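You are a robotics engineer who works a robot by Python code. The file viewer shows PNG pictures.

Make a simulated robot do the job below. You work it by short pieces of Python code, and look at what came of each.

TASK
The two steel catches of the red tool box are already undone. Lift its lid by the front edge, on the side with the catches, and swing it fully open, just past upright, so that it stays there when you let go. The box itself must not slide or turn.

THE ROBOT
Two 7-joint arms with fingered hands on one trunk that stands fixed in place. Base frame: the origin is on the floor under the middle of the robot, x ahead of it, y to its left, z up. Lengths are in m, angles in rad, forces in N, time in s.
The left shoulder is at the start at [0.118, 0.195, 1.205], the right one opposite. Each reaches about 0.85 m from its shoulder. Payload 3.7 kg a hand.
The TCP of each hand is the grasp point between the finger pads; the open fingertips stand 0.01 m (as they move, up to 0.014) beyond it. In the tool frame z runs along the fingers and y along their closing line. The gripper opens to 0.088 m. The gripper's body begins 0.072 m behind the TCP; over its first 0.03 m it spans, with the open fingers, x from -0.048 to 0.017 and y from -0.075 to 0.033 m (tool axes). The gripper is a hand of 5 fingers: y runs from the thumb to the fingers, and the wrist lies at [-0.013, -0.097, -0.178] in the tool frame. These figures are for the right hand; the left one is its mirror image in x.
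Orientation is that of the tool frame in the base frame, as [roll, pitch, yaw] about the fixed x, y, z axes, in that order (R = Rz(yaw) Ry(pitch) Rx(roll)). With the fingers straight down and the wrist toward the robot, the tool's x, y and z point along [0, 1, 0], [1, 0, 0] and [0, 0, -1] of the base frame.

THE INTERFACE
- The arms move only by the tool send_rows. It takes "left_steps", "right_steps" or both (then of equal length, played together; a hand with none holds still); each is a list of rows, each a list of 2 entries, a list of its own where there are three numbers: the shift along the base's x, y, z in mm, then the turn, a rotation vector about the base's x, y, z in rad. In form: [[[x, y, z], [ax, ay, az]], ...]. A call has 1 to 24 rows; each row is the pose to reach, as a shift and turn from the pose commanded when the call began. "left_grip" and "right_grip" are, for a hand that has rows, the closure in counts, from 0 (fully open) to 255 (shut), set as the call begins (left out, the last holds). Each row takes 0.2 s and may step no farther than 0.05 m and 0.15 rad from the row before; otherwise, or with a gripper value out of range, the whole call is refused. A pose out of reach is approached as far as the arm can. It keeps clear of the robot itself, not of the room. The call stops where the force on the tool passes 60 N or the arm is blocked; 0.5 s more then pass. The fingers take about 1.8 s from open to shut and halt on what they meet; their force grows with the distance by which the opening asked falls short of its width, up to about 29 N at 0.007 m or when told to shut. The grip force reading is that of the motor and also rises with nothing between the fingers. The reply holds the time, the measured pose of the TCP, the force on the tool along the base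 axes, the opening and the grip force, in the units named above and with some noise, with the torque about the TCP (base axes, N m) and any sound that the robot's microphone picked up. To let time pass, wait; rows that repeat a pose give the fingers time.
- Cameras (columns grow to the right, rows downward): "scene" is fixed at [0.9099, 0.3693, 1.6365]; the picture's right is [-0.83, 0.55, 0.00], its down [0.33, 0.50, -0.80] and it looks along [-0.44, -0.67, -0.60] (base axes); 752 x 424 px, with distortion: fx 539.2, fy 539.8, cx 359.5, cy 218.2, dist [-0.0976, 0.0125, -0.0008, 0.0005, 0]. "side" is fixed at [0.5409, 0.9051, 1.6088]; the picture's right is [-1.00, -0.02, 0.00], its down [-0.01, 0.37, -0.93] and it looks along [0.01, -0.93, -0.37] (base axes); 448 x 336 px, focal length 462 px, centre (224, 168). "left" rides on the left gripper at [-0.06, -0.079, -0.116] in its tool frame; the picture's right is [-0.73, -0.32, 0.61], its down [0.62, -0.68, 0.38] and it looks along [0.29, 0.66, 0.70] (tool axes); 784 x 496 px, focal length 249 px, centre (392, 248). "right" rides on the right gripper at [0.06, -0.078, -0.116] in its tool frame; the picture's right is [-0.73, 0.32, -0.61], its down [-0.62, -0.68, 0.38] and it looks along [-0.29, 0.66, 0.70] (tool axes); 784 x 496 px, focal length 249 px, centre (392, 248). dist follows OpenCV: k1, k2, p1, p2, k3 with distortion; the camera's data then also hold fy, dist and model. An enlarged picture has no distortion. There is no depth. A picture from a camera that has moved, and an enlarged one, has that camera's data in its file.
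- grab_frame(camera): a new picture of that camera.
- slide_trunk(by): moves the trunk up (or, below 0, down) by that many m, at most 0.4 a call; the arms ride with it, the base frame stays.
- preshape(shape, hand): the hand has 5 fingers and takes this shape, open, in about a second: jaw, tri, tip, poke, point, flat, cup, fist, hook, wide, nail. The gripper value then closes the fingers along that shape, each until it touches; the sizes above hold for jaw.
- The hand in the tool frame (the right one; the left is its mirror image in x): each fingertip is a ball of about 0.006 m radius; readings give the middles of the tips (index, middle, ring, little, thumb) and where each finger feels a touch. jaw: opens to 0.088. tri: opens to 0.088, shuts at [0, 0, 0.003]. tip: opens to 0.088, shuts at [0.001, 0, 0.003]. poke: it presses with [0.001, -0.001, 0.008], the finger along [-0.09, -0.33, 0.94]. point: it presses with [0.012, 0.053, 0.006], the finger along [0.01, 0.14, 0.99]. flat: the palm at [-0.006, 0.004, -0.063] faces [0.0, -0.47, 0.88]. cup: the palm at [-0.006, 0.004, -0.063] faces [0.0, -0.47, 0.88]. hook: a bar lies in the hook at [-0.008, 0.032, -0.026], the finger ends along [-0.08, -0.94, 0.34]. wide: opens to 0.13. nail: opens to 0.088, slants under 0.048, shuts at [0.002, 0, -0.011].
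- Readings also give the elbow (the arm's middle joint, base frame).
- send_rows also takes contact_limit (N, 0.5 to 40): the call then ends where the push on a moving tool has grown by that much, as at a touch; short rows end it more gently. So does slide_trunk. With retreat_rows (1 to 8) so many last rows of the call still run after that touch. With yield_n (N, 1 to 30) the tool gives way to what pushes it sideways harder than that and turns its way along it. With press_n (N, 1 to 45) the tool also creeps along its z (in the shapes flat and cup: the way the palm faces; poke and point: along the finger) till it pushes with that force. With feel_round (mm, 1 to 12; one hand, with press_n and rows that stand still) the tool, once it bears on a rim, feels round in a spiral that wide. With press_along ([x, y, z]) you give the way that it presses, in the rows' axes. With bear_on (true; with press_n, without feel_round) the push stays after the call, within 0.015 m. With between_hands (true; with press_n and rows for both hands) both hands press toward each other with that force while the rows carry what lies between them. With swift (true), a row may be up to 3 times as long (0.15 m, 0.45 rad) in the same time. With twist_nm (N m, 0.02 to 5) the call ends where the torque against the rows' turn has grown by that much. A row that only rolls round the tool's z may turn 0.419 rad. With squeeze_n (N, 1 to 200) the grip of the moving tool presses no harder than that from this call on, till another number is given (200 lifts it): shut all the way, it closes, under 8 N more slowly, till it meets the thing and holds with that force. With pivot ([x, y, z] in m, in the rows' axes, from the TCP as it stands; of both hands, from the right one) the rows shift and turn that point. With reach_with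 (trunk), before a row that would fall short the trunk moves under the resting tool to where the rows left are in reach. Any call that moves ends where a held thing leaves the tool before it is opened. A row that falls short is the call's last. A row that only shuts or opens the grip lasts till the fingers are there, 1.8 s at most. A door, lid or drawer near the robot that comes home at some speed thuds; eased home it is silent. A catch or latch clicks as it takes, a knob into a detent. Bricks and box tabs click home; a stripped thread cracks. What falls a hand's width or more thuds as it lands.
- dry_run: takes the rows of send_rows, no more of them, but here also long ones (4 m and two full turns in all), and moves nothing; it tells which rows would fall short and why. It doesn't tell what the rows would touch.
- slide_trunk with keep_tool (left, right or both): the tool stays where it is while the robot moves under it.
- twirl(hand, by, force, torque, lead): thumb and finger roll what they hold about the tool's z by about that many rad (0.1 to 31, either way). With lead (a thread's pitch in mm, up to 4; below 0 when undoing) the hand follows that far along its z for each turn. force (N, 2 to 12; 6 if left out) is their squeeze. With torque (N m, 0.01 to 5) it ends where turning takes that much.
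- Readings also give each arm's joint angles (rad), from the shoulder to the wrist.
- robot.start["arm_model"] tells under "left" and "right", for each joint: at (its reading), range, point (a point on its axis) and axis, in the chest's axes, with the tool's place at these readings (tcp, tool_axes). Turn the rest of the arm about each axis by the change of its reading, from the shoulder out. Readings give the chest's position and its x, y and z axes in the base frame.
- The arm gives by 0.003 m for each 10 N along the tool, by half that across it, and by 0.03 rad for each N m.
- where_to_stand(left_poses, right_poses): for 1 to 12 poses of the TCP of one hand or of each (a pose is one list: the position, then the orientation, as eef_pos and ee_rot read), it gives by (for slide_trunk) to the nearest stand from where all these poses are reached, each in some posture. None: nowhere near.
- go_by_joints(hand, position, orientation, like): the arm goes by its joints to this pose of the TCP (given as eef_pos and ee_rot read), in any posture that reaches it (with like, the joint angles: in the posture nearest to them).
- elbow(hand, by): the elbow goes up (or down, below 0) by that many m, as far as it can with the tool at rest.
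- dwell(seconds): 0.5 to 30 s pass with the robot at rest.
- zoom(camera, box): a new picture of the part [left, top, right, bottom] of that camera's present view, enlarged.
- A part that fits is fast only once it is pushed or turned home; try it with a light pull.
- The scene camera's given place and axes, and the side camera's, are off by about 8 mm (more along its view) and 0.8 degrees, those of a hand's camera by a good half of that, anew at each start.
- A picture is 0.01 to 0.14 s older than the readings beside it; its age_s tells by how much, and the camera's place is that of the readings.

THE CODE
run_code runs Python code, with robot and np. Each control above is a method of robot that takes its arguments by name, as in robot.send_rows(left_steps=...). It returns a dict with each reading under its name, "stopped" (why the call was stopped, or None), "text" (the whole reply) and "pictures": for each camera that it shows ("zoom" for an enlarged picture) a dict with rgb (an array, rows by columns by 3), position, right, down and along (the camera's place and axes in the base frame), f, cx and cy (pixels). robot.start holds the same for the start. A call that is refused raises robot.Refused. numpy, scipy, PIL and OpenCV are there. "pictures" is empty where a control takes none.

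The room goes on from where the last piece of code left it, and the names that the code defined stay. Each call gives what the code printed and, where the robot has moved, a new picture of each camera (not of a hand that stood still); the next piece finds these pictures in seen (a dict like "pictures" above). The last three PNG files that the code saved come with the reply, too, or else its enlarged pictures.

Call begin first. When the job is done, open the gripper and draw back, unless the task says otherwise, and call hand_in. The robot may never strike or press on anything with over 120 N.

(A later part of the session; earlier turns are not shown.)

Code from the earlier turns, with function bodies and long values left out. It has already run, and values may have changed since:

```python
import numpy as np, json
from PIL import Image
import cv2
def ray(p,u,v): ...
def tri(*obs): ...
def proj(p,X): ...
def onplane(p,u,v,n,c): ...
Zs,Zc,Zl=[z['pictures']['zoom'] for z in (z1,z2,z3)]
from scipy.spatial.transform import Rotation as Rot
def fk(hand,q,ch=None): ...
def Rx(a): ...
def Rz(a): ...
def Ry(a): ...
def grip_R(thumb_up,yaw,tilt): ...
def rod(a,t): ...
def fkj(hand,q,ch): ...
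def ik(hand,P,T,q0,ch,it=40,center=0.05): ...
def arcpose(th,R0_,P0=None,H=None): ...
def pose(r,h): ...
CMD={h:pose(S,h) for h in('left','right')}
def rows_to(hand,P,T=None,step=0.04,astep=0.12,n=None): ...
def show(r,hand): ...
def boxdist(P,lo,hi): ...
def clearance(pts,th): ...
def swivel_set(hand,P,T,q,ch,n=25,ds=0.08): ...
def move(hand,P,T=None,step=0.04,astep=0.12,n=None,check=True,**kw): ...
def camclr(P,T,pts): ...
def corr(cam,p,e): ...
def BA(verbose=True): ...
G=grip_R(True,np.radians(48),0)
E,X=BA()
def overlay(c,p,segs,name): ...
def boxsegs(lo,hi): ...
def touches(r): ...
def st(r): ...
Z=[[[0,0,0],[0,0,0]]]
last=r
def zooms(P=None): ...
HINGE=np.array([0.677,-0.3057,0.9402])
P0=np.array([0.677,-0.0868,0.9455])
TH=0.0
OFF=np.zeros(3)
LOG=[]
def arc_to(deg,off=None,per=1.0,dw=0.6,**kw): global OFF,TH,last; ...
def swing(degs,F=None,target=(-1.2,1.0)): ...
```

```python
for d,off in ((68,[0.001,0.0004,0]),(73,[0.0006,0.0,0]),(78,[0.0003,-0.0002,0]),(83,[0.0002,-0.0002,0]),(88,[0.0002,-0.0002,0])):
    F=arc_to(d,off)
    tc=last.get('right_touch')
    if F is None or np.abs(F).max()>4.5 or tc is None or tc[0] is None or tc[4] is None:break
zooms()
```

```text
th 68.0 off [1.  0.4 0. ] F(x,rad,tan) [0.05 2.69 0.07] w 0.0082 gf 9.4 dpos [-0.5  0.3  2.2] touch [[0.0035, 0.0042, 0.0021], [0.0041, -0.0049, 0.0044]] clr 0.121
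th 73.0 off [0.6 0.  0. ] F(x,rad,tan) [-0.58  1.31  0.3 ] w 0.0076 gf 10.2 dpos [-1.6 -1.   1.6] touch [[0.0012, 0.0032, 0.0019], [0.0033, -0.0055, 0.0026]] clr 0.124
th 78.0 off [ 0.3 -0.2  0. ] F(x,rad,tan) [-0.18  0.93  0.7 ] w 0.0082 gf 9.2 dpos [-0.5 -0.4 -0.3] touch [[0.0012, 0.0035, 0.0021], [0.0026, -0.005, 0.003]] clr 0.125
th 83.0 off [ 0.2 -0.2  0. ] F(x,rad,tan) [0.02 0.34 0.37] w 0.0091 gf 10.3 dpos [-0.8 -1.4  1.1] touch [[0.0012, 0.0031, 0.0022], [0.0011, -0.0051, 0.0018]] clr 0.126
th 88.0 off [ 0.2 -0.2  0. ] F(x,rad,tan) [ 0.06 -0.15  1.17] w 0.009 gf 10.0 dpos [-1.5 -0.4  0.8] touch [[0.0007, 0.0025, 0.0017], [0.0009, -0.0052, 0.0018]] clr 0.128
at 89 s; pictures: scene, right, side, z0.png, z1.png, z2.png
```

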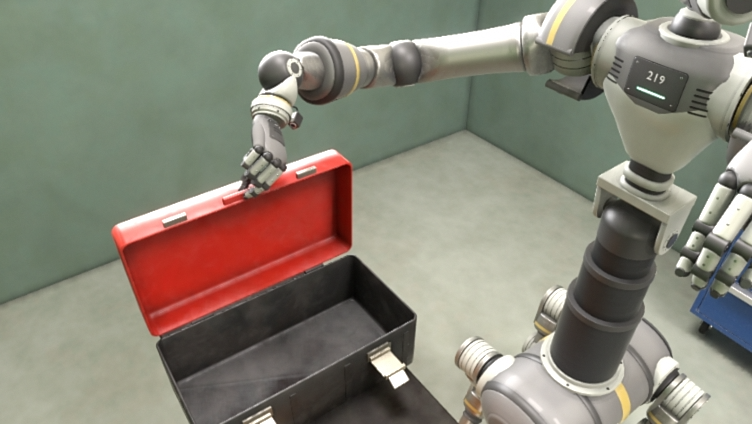

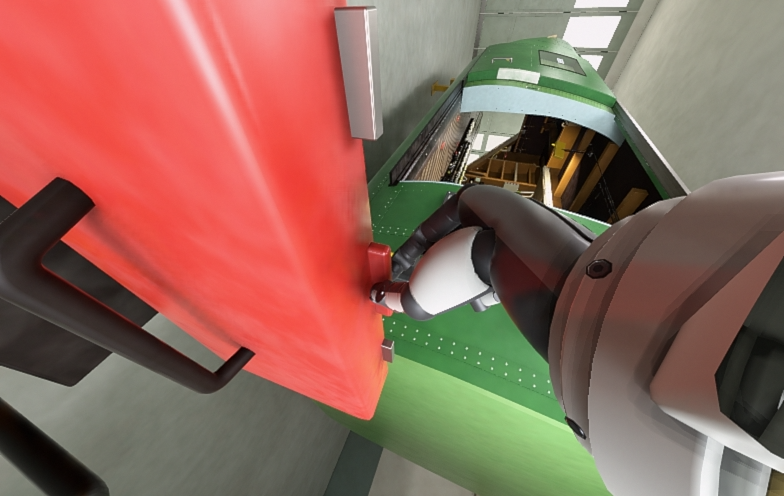

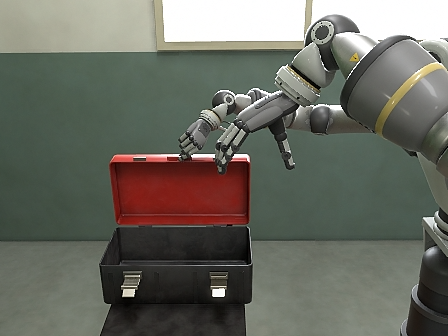

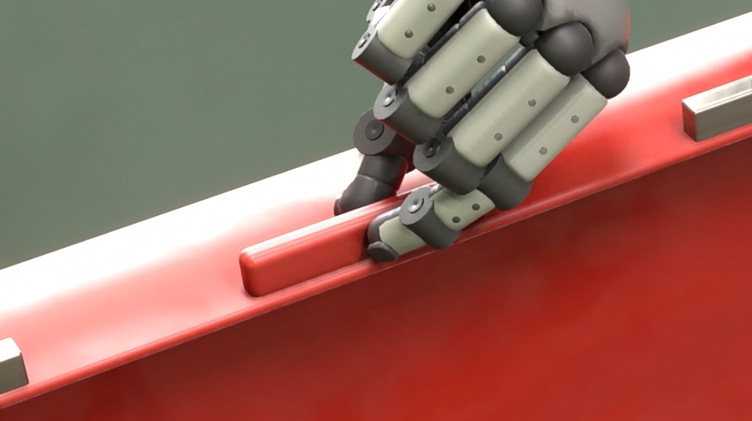

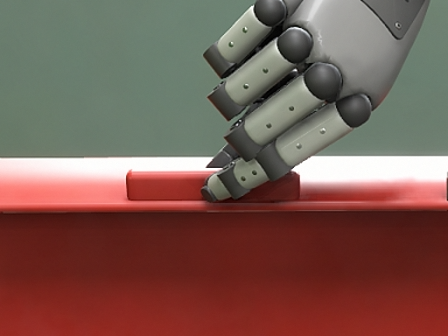

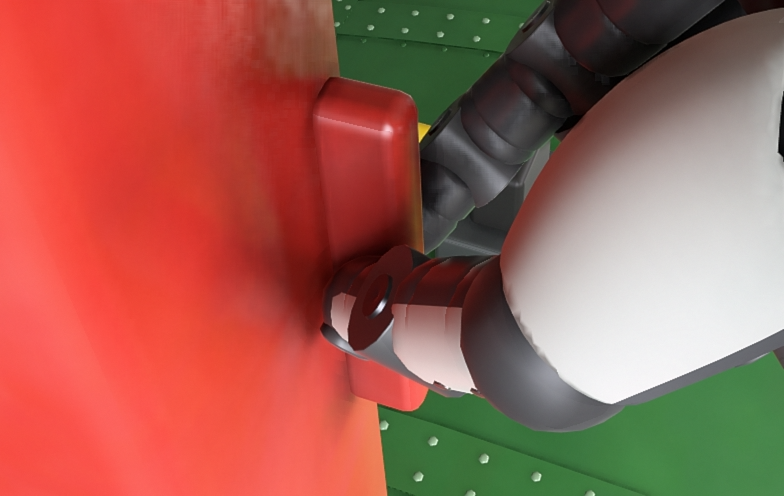

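```python
d=88
while d<112:
    d+=1
    F=arc_to(d,[0.0002,-0.0003,0],per=0.5,dw=0.7)
    tc=last.get('right_touch')
    if F is None or np.abs(F).max()>4.5 or tc is None or tc[0] is None or tc[4] is None or F[2]<0.0:break
zooms()
```

```text
th 89.0 off [ 0.2 -0.3  0. ] F(x,rad,tan) [-0.14  0.46  1.18] w 0.0086 gf 10.2 dpos [-0.5 -1.  -0.1] touch [[0.0008, 0.0038, 0.0021], [0.0005, -0.0047, 0.0018]] clr 0.128
th 90.0 off [ 0.2 -0.3  0. ] F(x,rad,tan) [ 0.1  -0.2   1.17] w 0.0086 gf 9.8 dpos [0.  0.7 1. ] touch [[0.0007, 0.0034, 0.0023], [0.0017, -0.0048, 0.0026]] clr 0.128
th 91.0 off [ 0.2 -0.3  0. ] F(x,rad,tan) [-0.45 -0.24  1.15] w 0.0086 gf 9.5 dpos [-1.6 -1.1  0.3] touch [[0.0008, 0.0032, 0.0025], [0.0007, -0.0058, 0.0014]] clr 0.128
th 92.0 off [ 0.2 -0.3  0. ] F(x,rad,tan) [-0.89 -0.15  1.13] w 0.0087 gf 10.9 dpos [-1.1 -0.9  0. ] touch [[0.0017, 0.0035, 0.0021], [0.0009, -0.005, 0.0021]] clr 0.128
th 93.0 off [ 0.2 -0.3  0. ] F(x,rad,tan) [0.57 0.41 1.15] w 0.0087 gf 9.8 dpos [-1.8 -0.7  0.9] touch [[0.0008, 0.0026, 0.0022], [0.0008, -0.0045, 0.0022]] clr 0.127
th 94.0 off [ 0.2 -0.3  0. ] F(x,rad,tan) [-0.78 -0.28  1.35] w 0.0087 gf 10.4 dpos [-1.6  0.  -0.6] touch [[0.0012, 0.003, 0.0023], [0.0016, -0.0051, 0.0026]] clr 0.127
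th 95.0 off [ 0.2 -0.3  0. ] F(x,rad,tan) [-0.08  0.48  1.23] w 0.0087 gf 10.0 dpos [-0.7 -0.3 -0. ] touch [[0.0007, 0.0028, 0.0018], [0.0007, -0.0044, 0.0015]] clr 0.127
th 96.0 off [ 0.2 -0.3  0. ] F(x,rad,tan) [-0.55  0.07  1.5 ] w 0.0087 gf 9.8 dpos [ 0.1 -0.6  1.1] touch [[0.0006, 0.0023, 0.0019], [0.0013, -0.0054, 0.0022]] clr 0.127
th 97.0 off [ 0.2 -0.3  0. ] F(x,rad,tan) [-0.44 -0.    1.29] w 0.0087 gf 10.0 dpos [-1.1 -0.2  0.5] touch [[0.0015, 0.0028, 0.0015], [0.0012, -0.0049, 0.002]] clr 0.126
th 98.0 off [ 0.2 -0.3  0. ] F(x,rad,tan) [-0.56 -0.43  1.32] w 0.0087 gf 9.7 dpos [-0.9  0.1  0.6] touch [[0.0008, 0.0026, 0.0013], [0.0005, -0.0055, 0.0025]] clr 0.126
th 99.0 off [ 0.2 -0.3  0. ] F(x,rad,tan) [-0.32 -0.14  1.33] w 0.0087 gf 10.3 dpos [-1.  -0.3  1.3] touch [[0.0013, 0.0026, 0.0027], [0.0005, -0.0049, 0.0021]] clr 0.127
th 100.0 off [ 0.2 -0.3  0. ] F(x,rad,tan) [-0.4  -0.39  1.71] w 0.0087 gf 9.6 dpos [-0.7 -1.1  0.7] touch [[0.0017, 0.003, 0.0021], [0.0012, -0.0057, 0.0022]] clr 0.126
th 101.0 off [ 0.2 -0.3  0. ] F(x,rad,tan) [-0.18  0.44  1.85] w 0.0087 gf 9.8 dpos [-1.7 -1.2  0.4] touch [[0.0009, 0.0025, 0.0019], [0.0011, -0.0055, 0.0021]] clr 0.126
th 102.0 off [ 0.2 -0.3  0. ] F(x,rad,tan) [-0.22  0.47  1.65] w 0.0087 gf 10.2 dpos [-2.1 -1.5  1. ] touch [[0.0007, 0.0026, 0.0021], [0.0011, -0.0051, 0.0018]] clr 0.126
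th 103.0 off [ 0.2 -0.3  0. ] F(x,rad,tan) [-0.32  0.68  1.68] w 0.0087 gf 9.8 dpos [-0.5 -0.7 -0.2] touch [[0.0004, 0.0031, 0.0019], [0.0007, -0.0051, 0.0023]] clr 0.126
th 104.0 off [ 0.2 -0.3  0. ] F(x,rad,tan) [0.02 0.45 1.7 ] w 0.0087 gf 9.5 dpos [-0.7 -2.3 -0.6] touch [[0.0001, 0.0034, 0.0021], [0.0005, -0.0052, 0.0021]] clr 0.126
th 105.0 off [ 0.2 -0.3  0. ] F(x,rad,tan) [-0.04  0.63  1.11] w 0.0087 gf 9.8 dpos [-1.9 -1.4 -0.6] touch [[0.0002, 0.002, 0.0022], [0.001, -0.0053, 0.0013]] clr 0.125
th 106.0 off [ 0.2 -0.3  0. ] F(x,rad,tan) [ 0.34  0.75 -3.12] w 0.0092 gf 9.7 dpos [-0.8  2.   1.1] touch [[0.0012, 0.004, 0.0018], [0.001, -0.0043, 0.002]] clr 0.123
at 115 s; pictures: scene, right, side, z0.png, z1.png, z2.png
```

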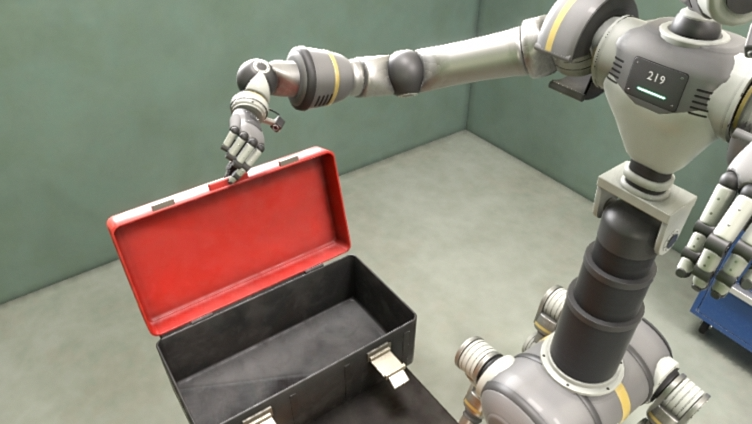

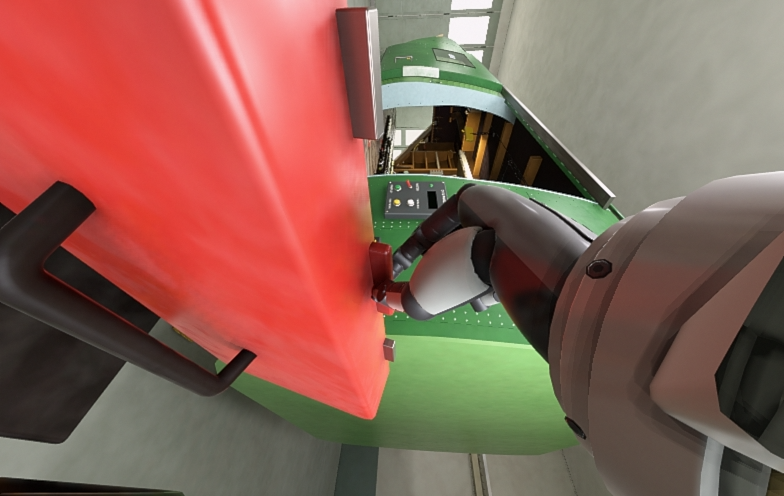

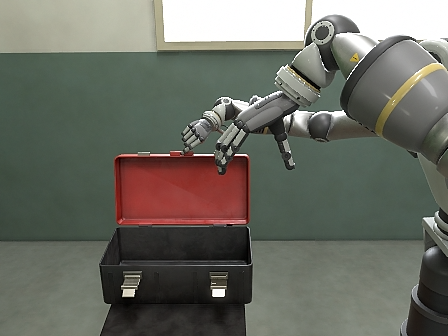

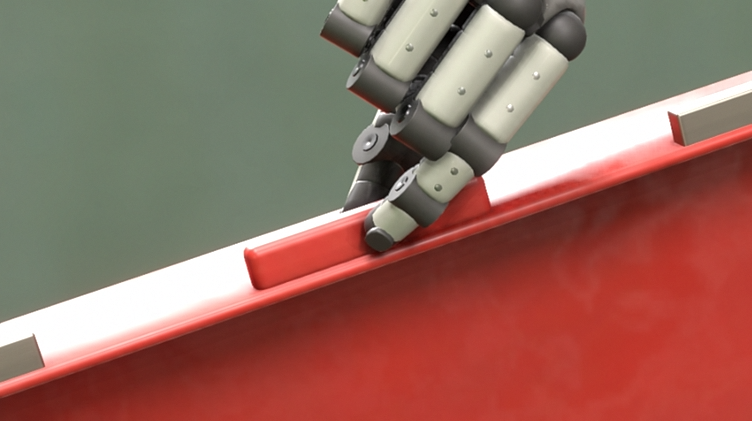

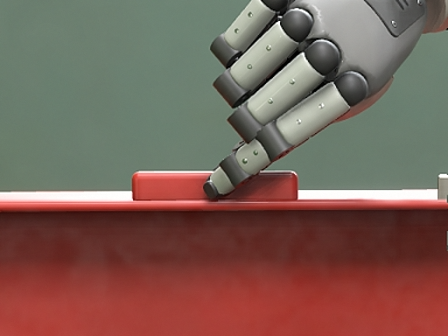

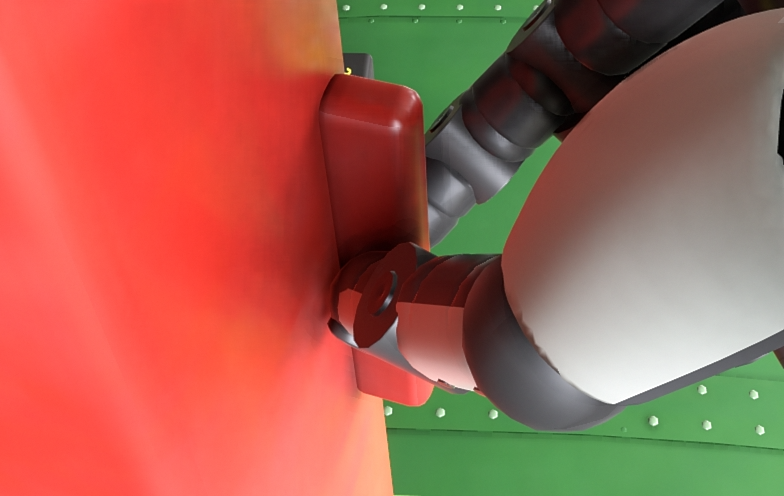

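```python
F=arc_to(105.3,[0.0002,0.0,0],per=0.5)
r=robot.send_rows(right_steps=Z*4,right_grip=185);st(r)
arc_to(105.3,[0.0002,0.004,0])
P,T=arcpose(np.radians(105.3),G,P0+[0,0.05,0],HINGE)
r=move('right',P,T,step=0.008)
r=robot.dwell(seconds=1.0);st(r);last=r
```

```text
th 105.3 off [0.2 0.  0. ] F(x,rad,tan) [-0.62  0.32  0.16] w 0.0092 gf 9.7 dpos [-0.5 -0.   0.3] touch [[0.0013, 0.0042, 0.002], [0.0015, -0.0039, 0.0018]] clr 0.124
None pos [0.677, -0.3692, 1.1492] Fm [-0.29, -0.5, 0.18] M [0.0, 0.02, -0.01] w 0.0258 gf 0.1 touch None tips [0.0003, 0.0181, 0.0035] [-0.0006, -0.0193, 0.0017]
th 105.3 off [0.2 4.  0. ] F(x,rad,tan) [ 0.09 -0.13  0.19] w 0.0257 gf 0.1 dpos [-1.3  0.5  0.7] touch None clr 0.126
stopped None pos [ 0.6761 -0.3816  1.1991] rot [2.751, 0.798, 2.854] F [0.1, 0.7, -0.4] M [-0.01, -0.01, 0.01] w 0.0257 gf 0.1 q [1.1, 0.93, -0.623, 1.042, 2.051, -1.166, -1.939] elb [0.2544, -0.452, 1.2278]
None pos [0.6761, -0.3818, 1.199] Fm [-0.1, 0.08, -0.12] M [0.04, 0.02, -0.02] w 0.0257 gf 0.1 touch None tips [0.0003, 0.0181, 0.0035] [0.0003, -0.0185, 0.0024]
at 122 s; pictures: scene, right, side
```

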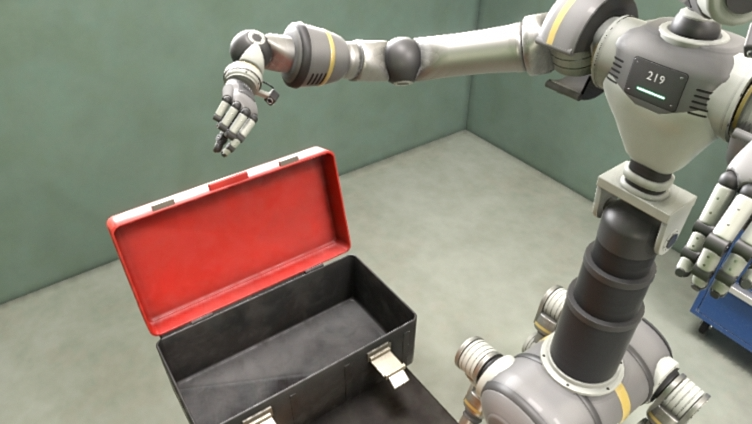

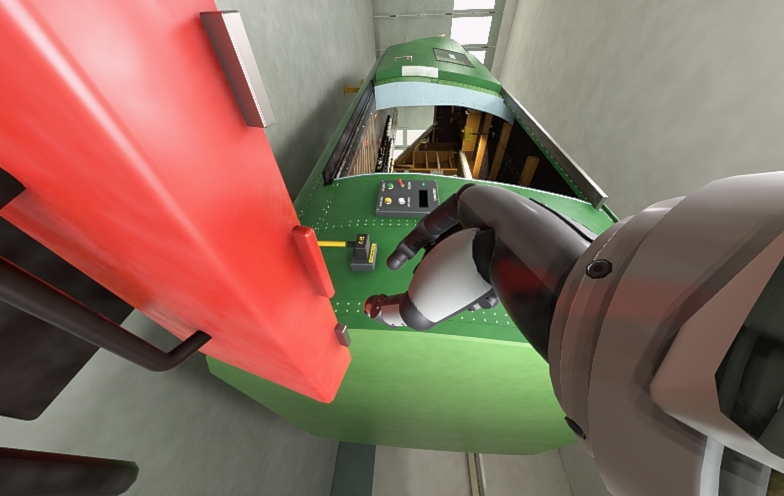

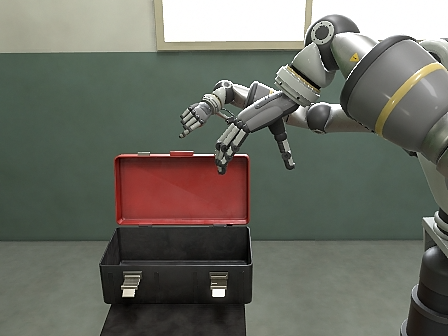

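```python
r=move('right',[0.58,-0.42,1.33],step=0.025,right_grip=0)
r=robot.dwell(seconds=3.0);st(r);last=r
a=robot.zoom(camera='side',box=[80,170,280,320])['pictures']['zoom'];b=robot.zoom(camera='scene',box=[130,210,450,424])['pictures']['zoom']
def shift(A,B,box):
    g=lambda p:cv2.cvtColor(p['rgb'],cv2.COLOR_RGB2GRAY).astype(np.float32)[box[1]:box[3],box[0]:box[2]]
    w=cv2.createHanningWindow((box[2]-box[0],box[3]-box[1]),cv2.CV_32F)
    return cv2.phaseCorrelate(g(A),g(B),w)
print('side far catch px',shift(Zs,a,[70,226,150,310]),'near catch',shift(Zs,a,[270,226,350,310]))
print('scene near catch px',shift(Zc,b,[525,262,635,360]))
Image.fromarray(np.hstack([Zs['rgb'],a['rgb']])).save('z0.png')
c=robot.grab_frame(camera='scene')['pictures']['scene'];im=c['rgb'].copy();q=corr('scene',c,E['scene'])
for s0,s1 in boxsegs([0.645,-0.0953,0.9415],[0.715,-0.0833,0.9495]):
    u,v=[proj(q,HINGE+Rx(np.radians(105))@(s-HINGE)) for s in(s0,s1)]
    cv2.line(im,tuple(int(k*16) for k in u),tuple(int(k*16) for k in v),(0,255,255),1,cv2.LINE_AA,4)
Image.fromarray(im[120:260,130:380]).resize((1000,560),Image.BICUBIC).save('z1.png')
```

```text
stopped None pos [ 0.5798 -0.4187  1.3302] rot [2.751, 0.798, 2.854] F [0.0, 0.6, 0.2] M [0.0, 0.01, 0.0] w 0.0863 gf 0.2 q [1.171, 1.206, -0.539, 1.318, 2.138, -1.288, -1.679] elb [0.1896, -0.4991, 1.274]
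None pos [0.5794, -0.4189, 1.3303] Fm [0.01, 0.01, 0.03] M [0.01, -0.04, 0.01] w 0.0863 gf 0.1 touch None tips [0.0001, 0.0481, 0.0019] [0.0001, -0.0499, 0.0012]
side far catch px ((-0.0048068171268909055, -0.41172584145971314), 1.1265104354752435) near catch ((0.005415374472761414, -0.008184388265043196), 0.9218185869852702)
scene near catch px ((-0.1090296230477037, -0.032592984223292376), 1.0098253590265909)
at 127 s; pictures: scene, right, side, z0.png, z1.png
```

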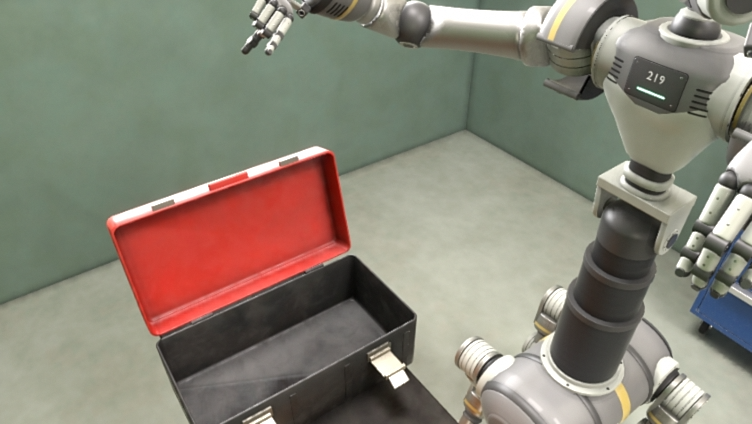

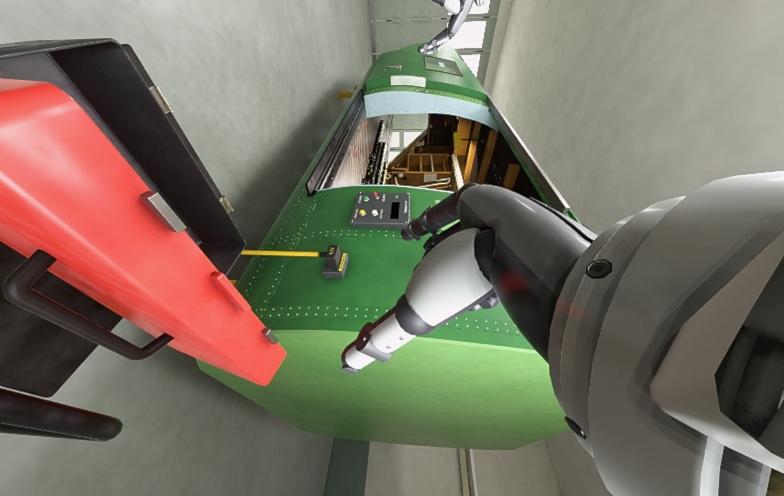

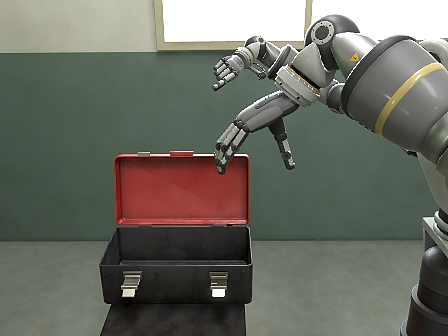

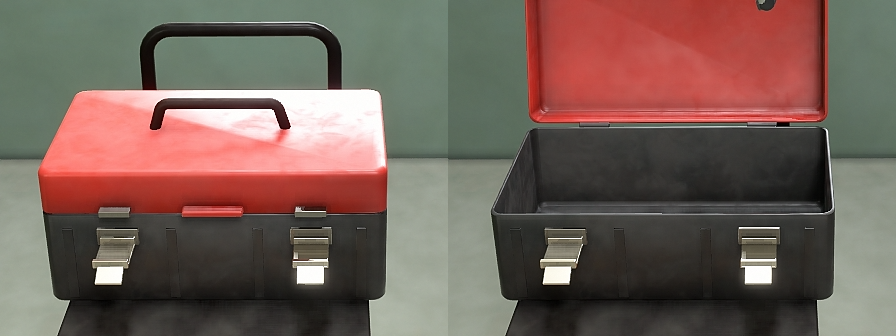

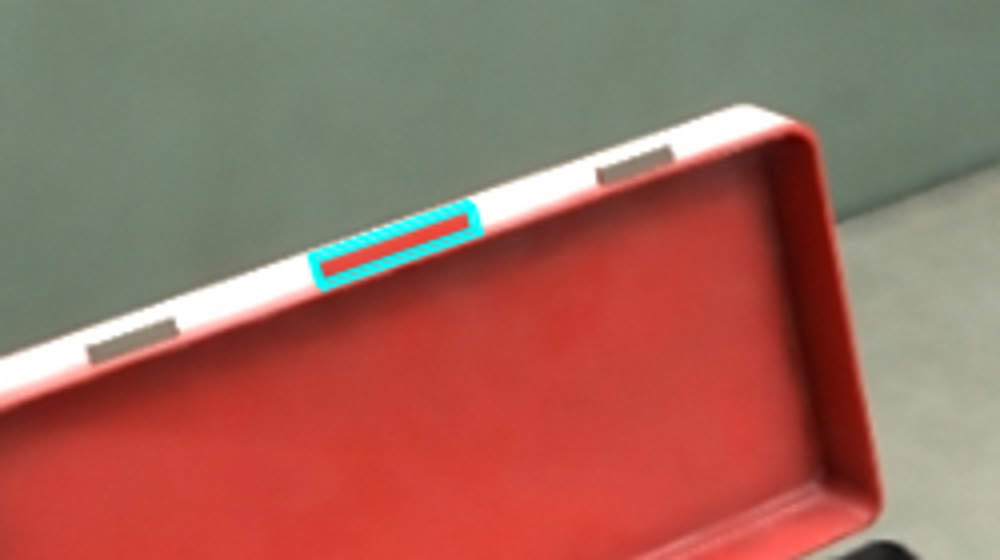

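Request:
hand_in()

```text
Handed in.
```

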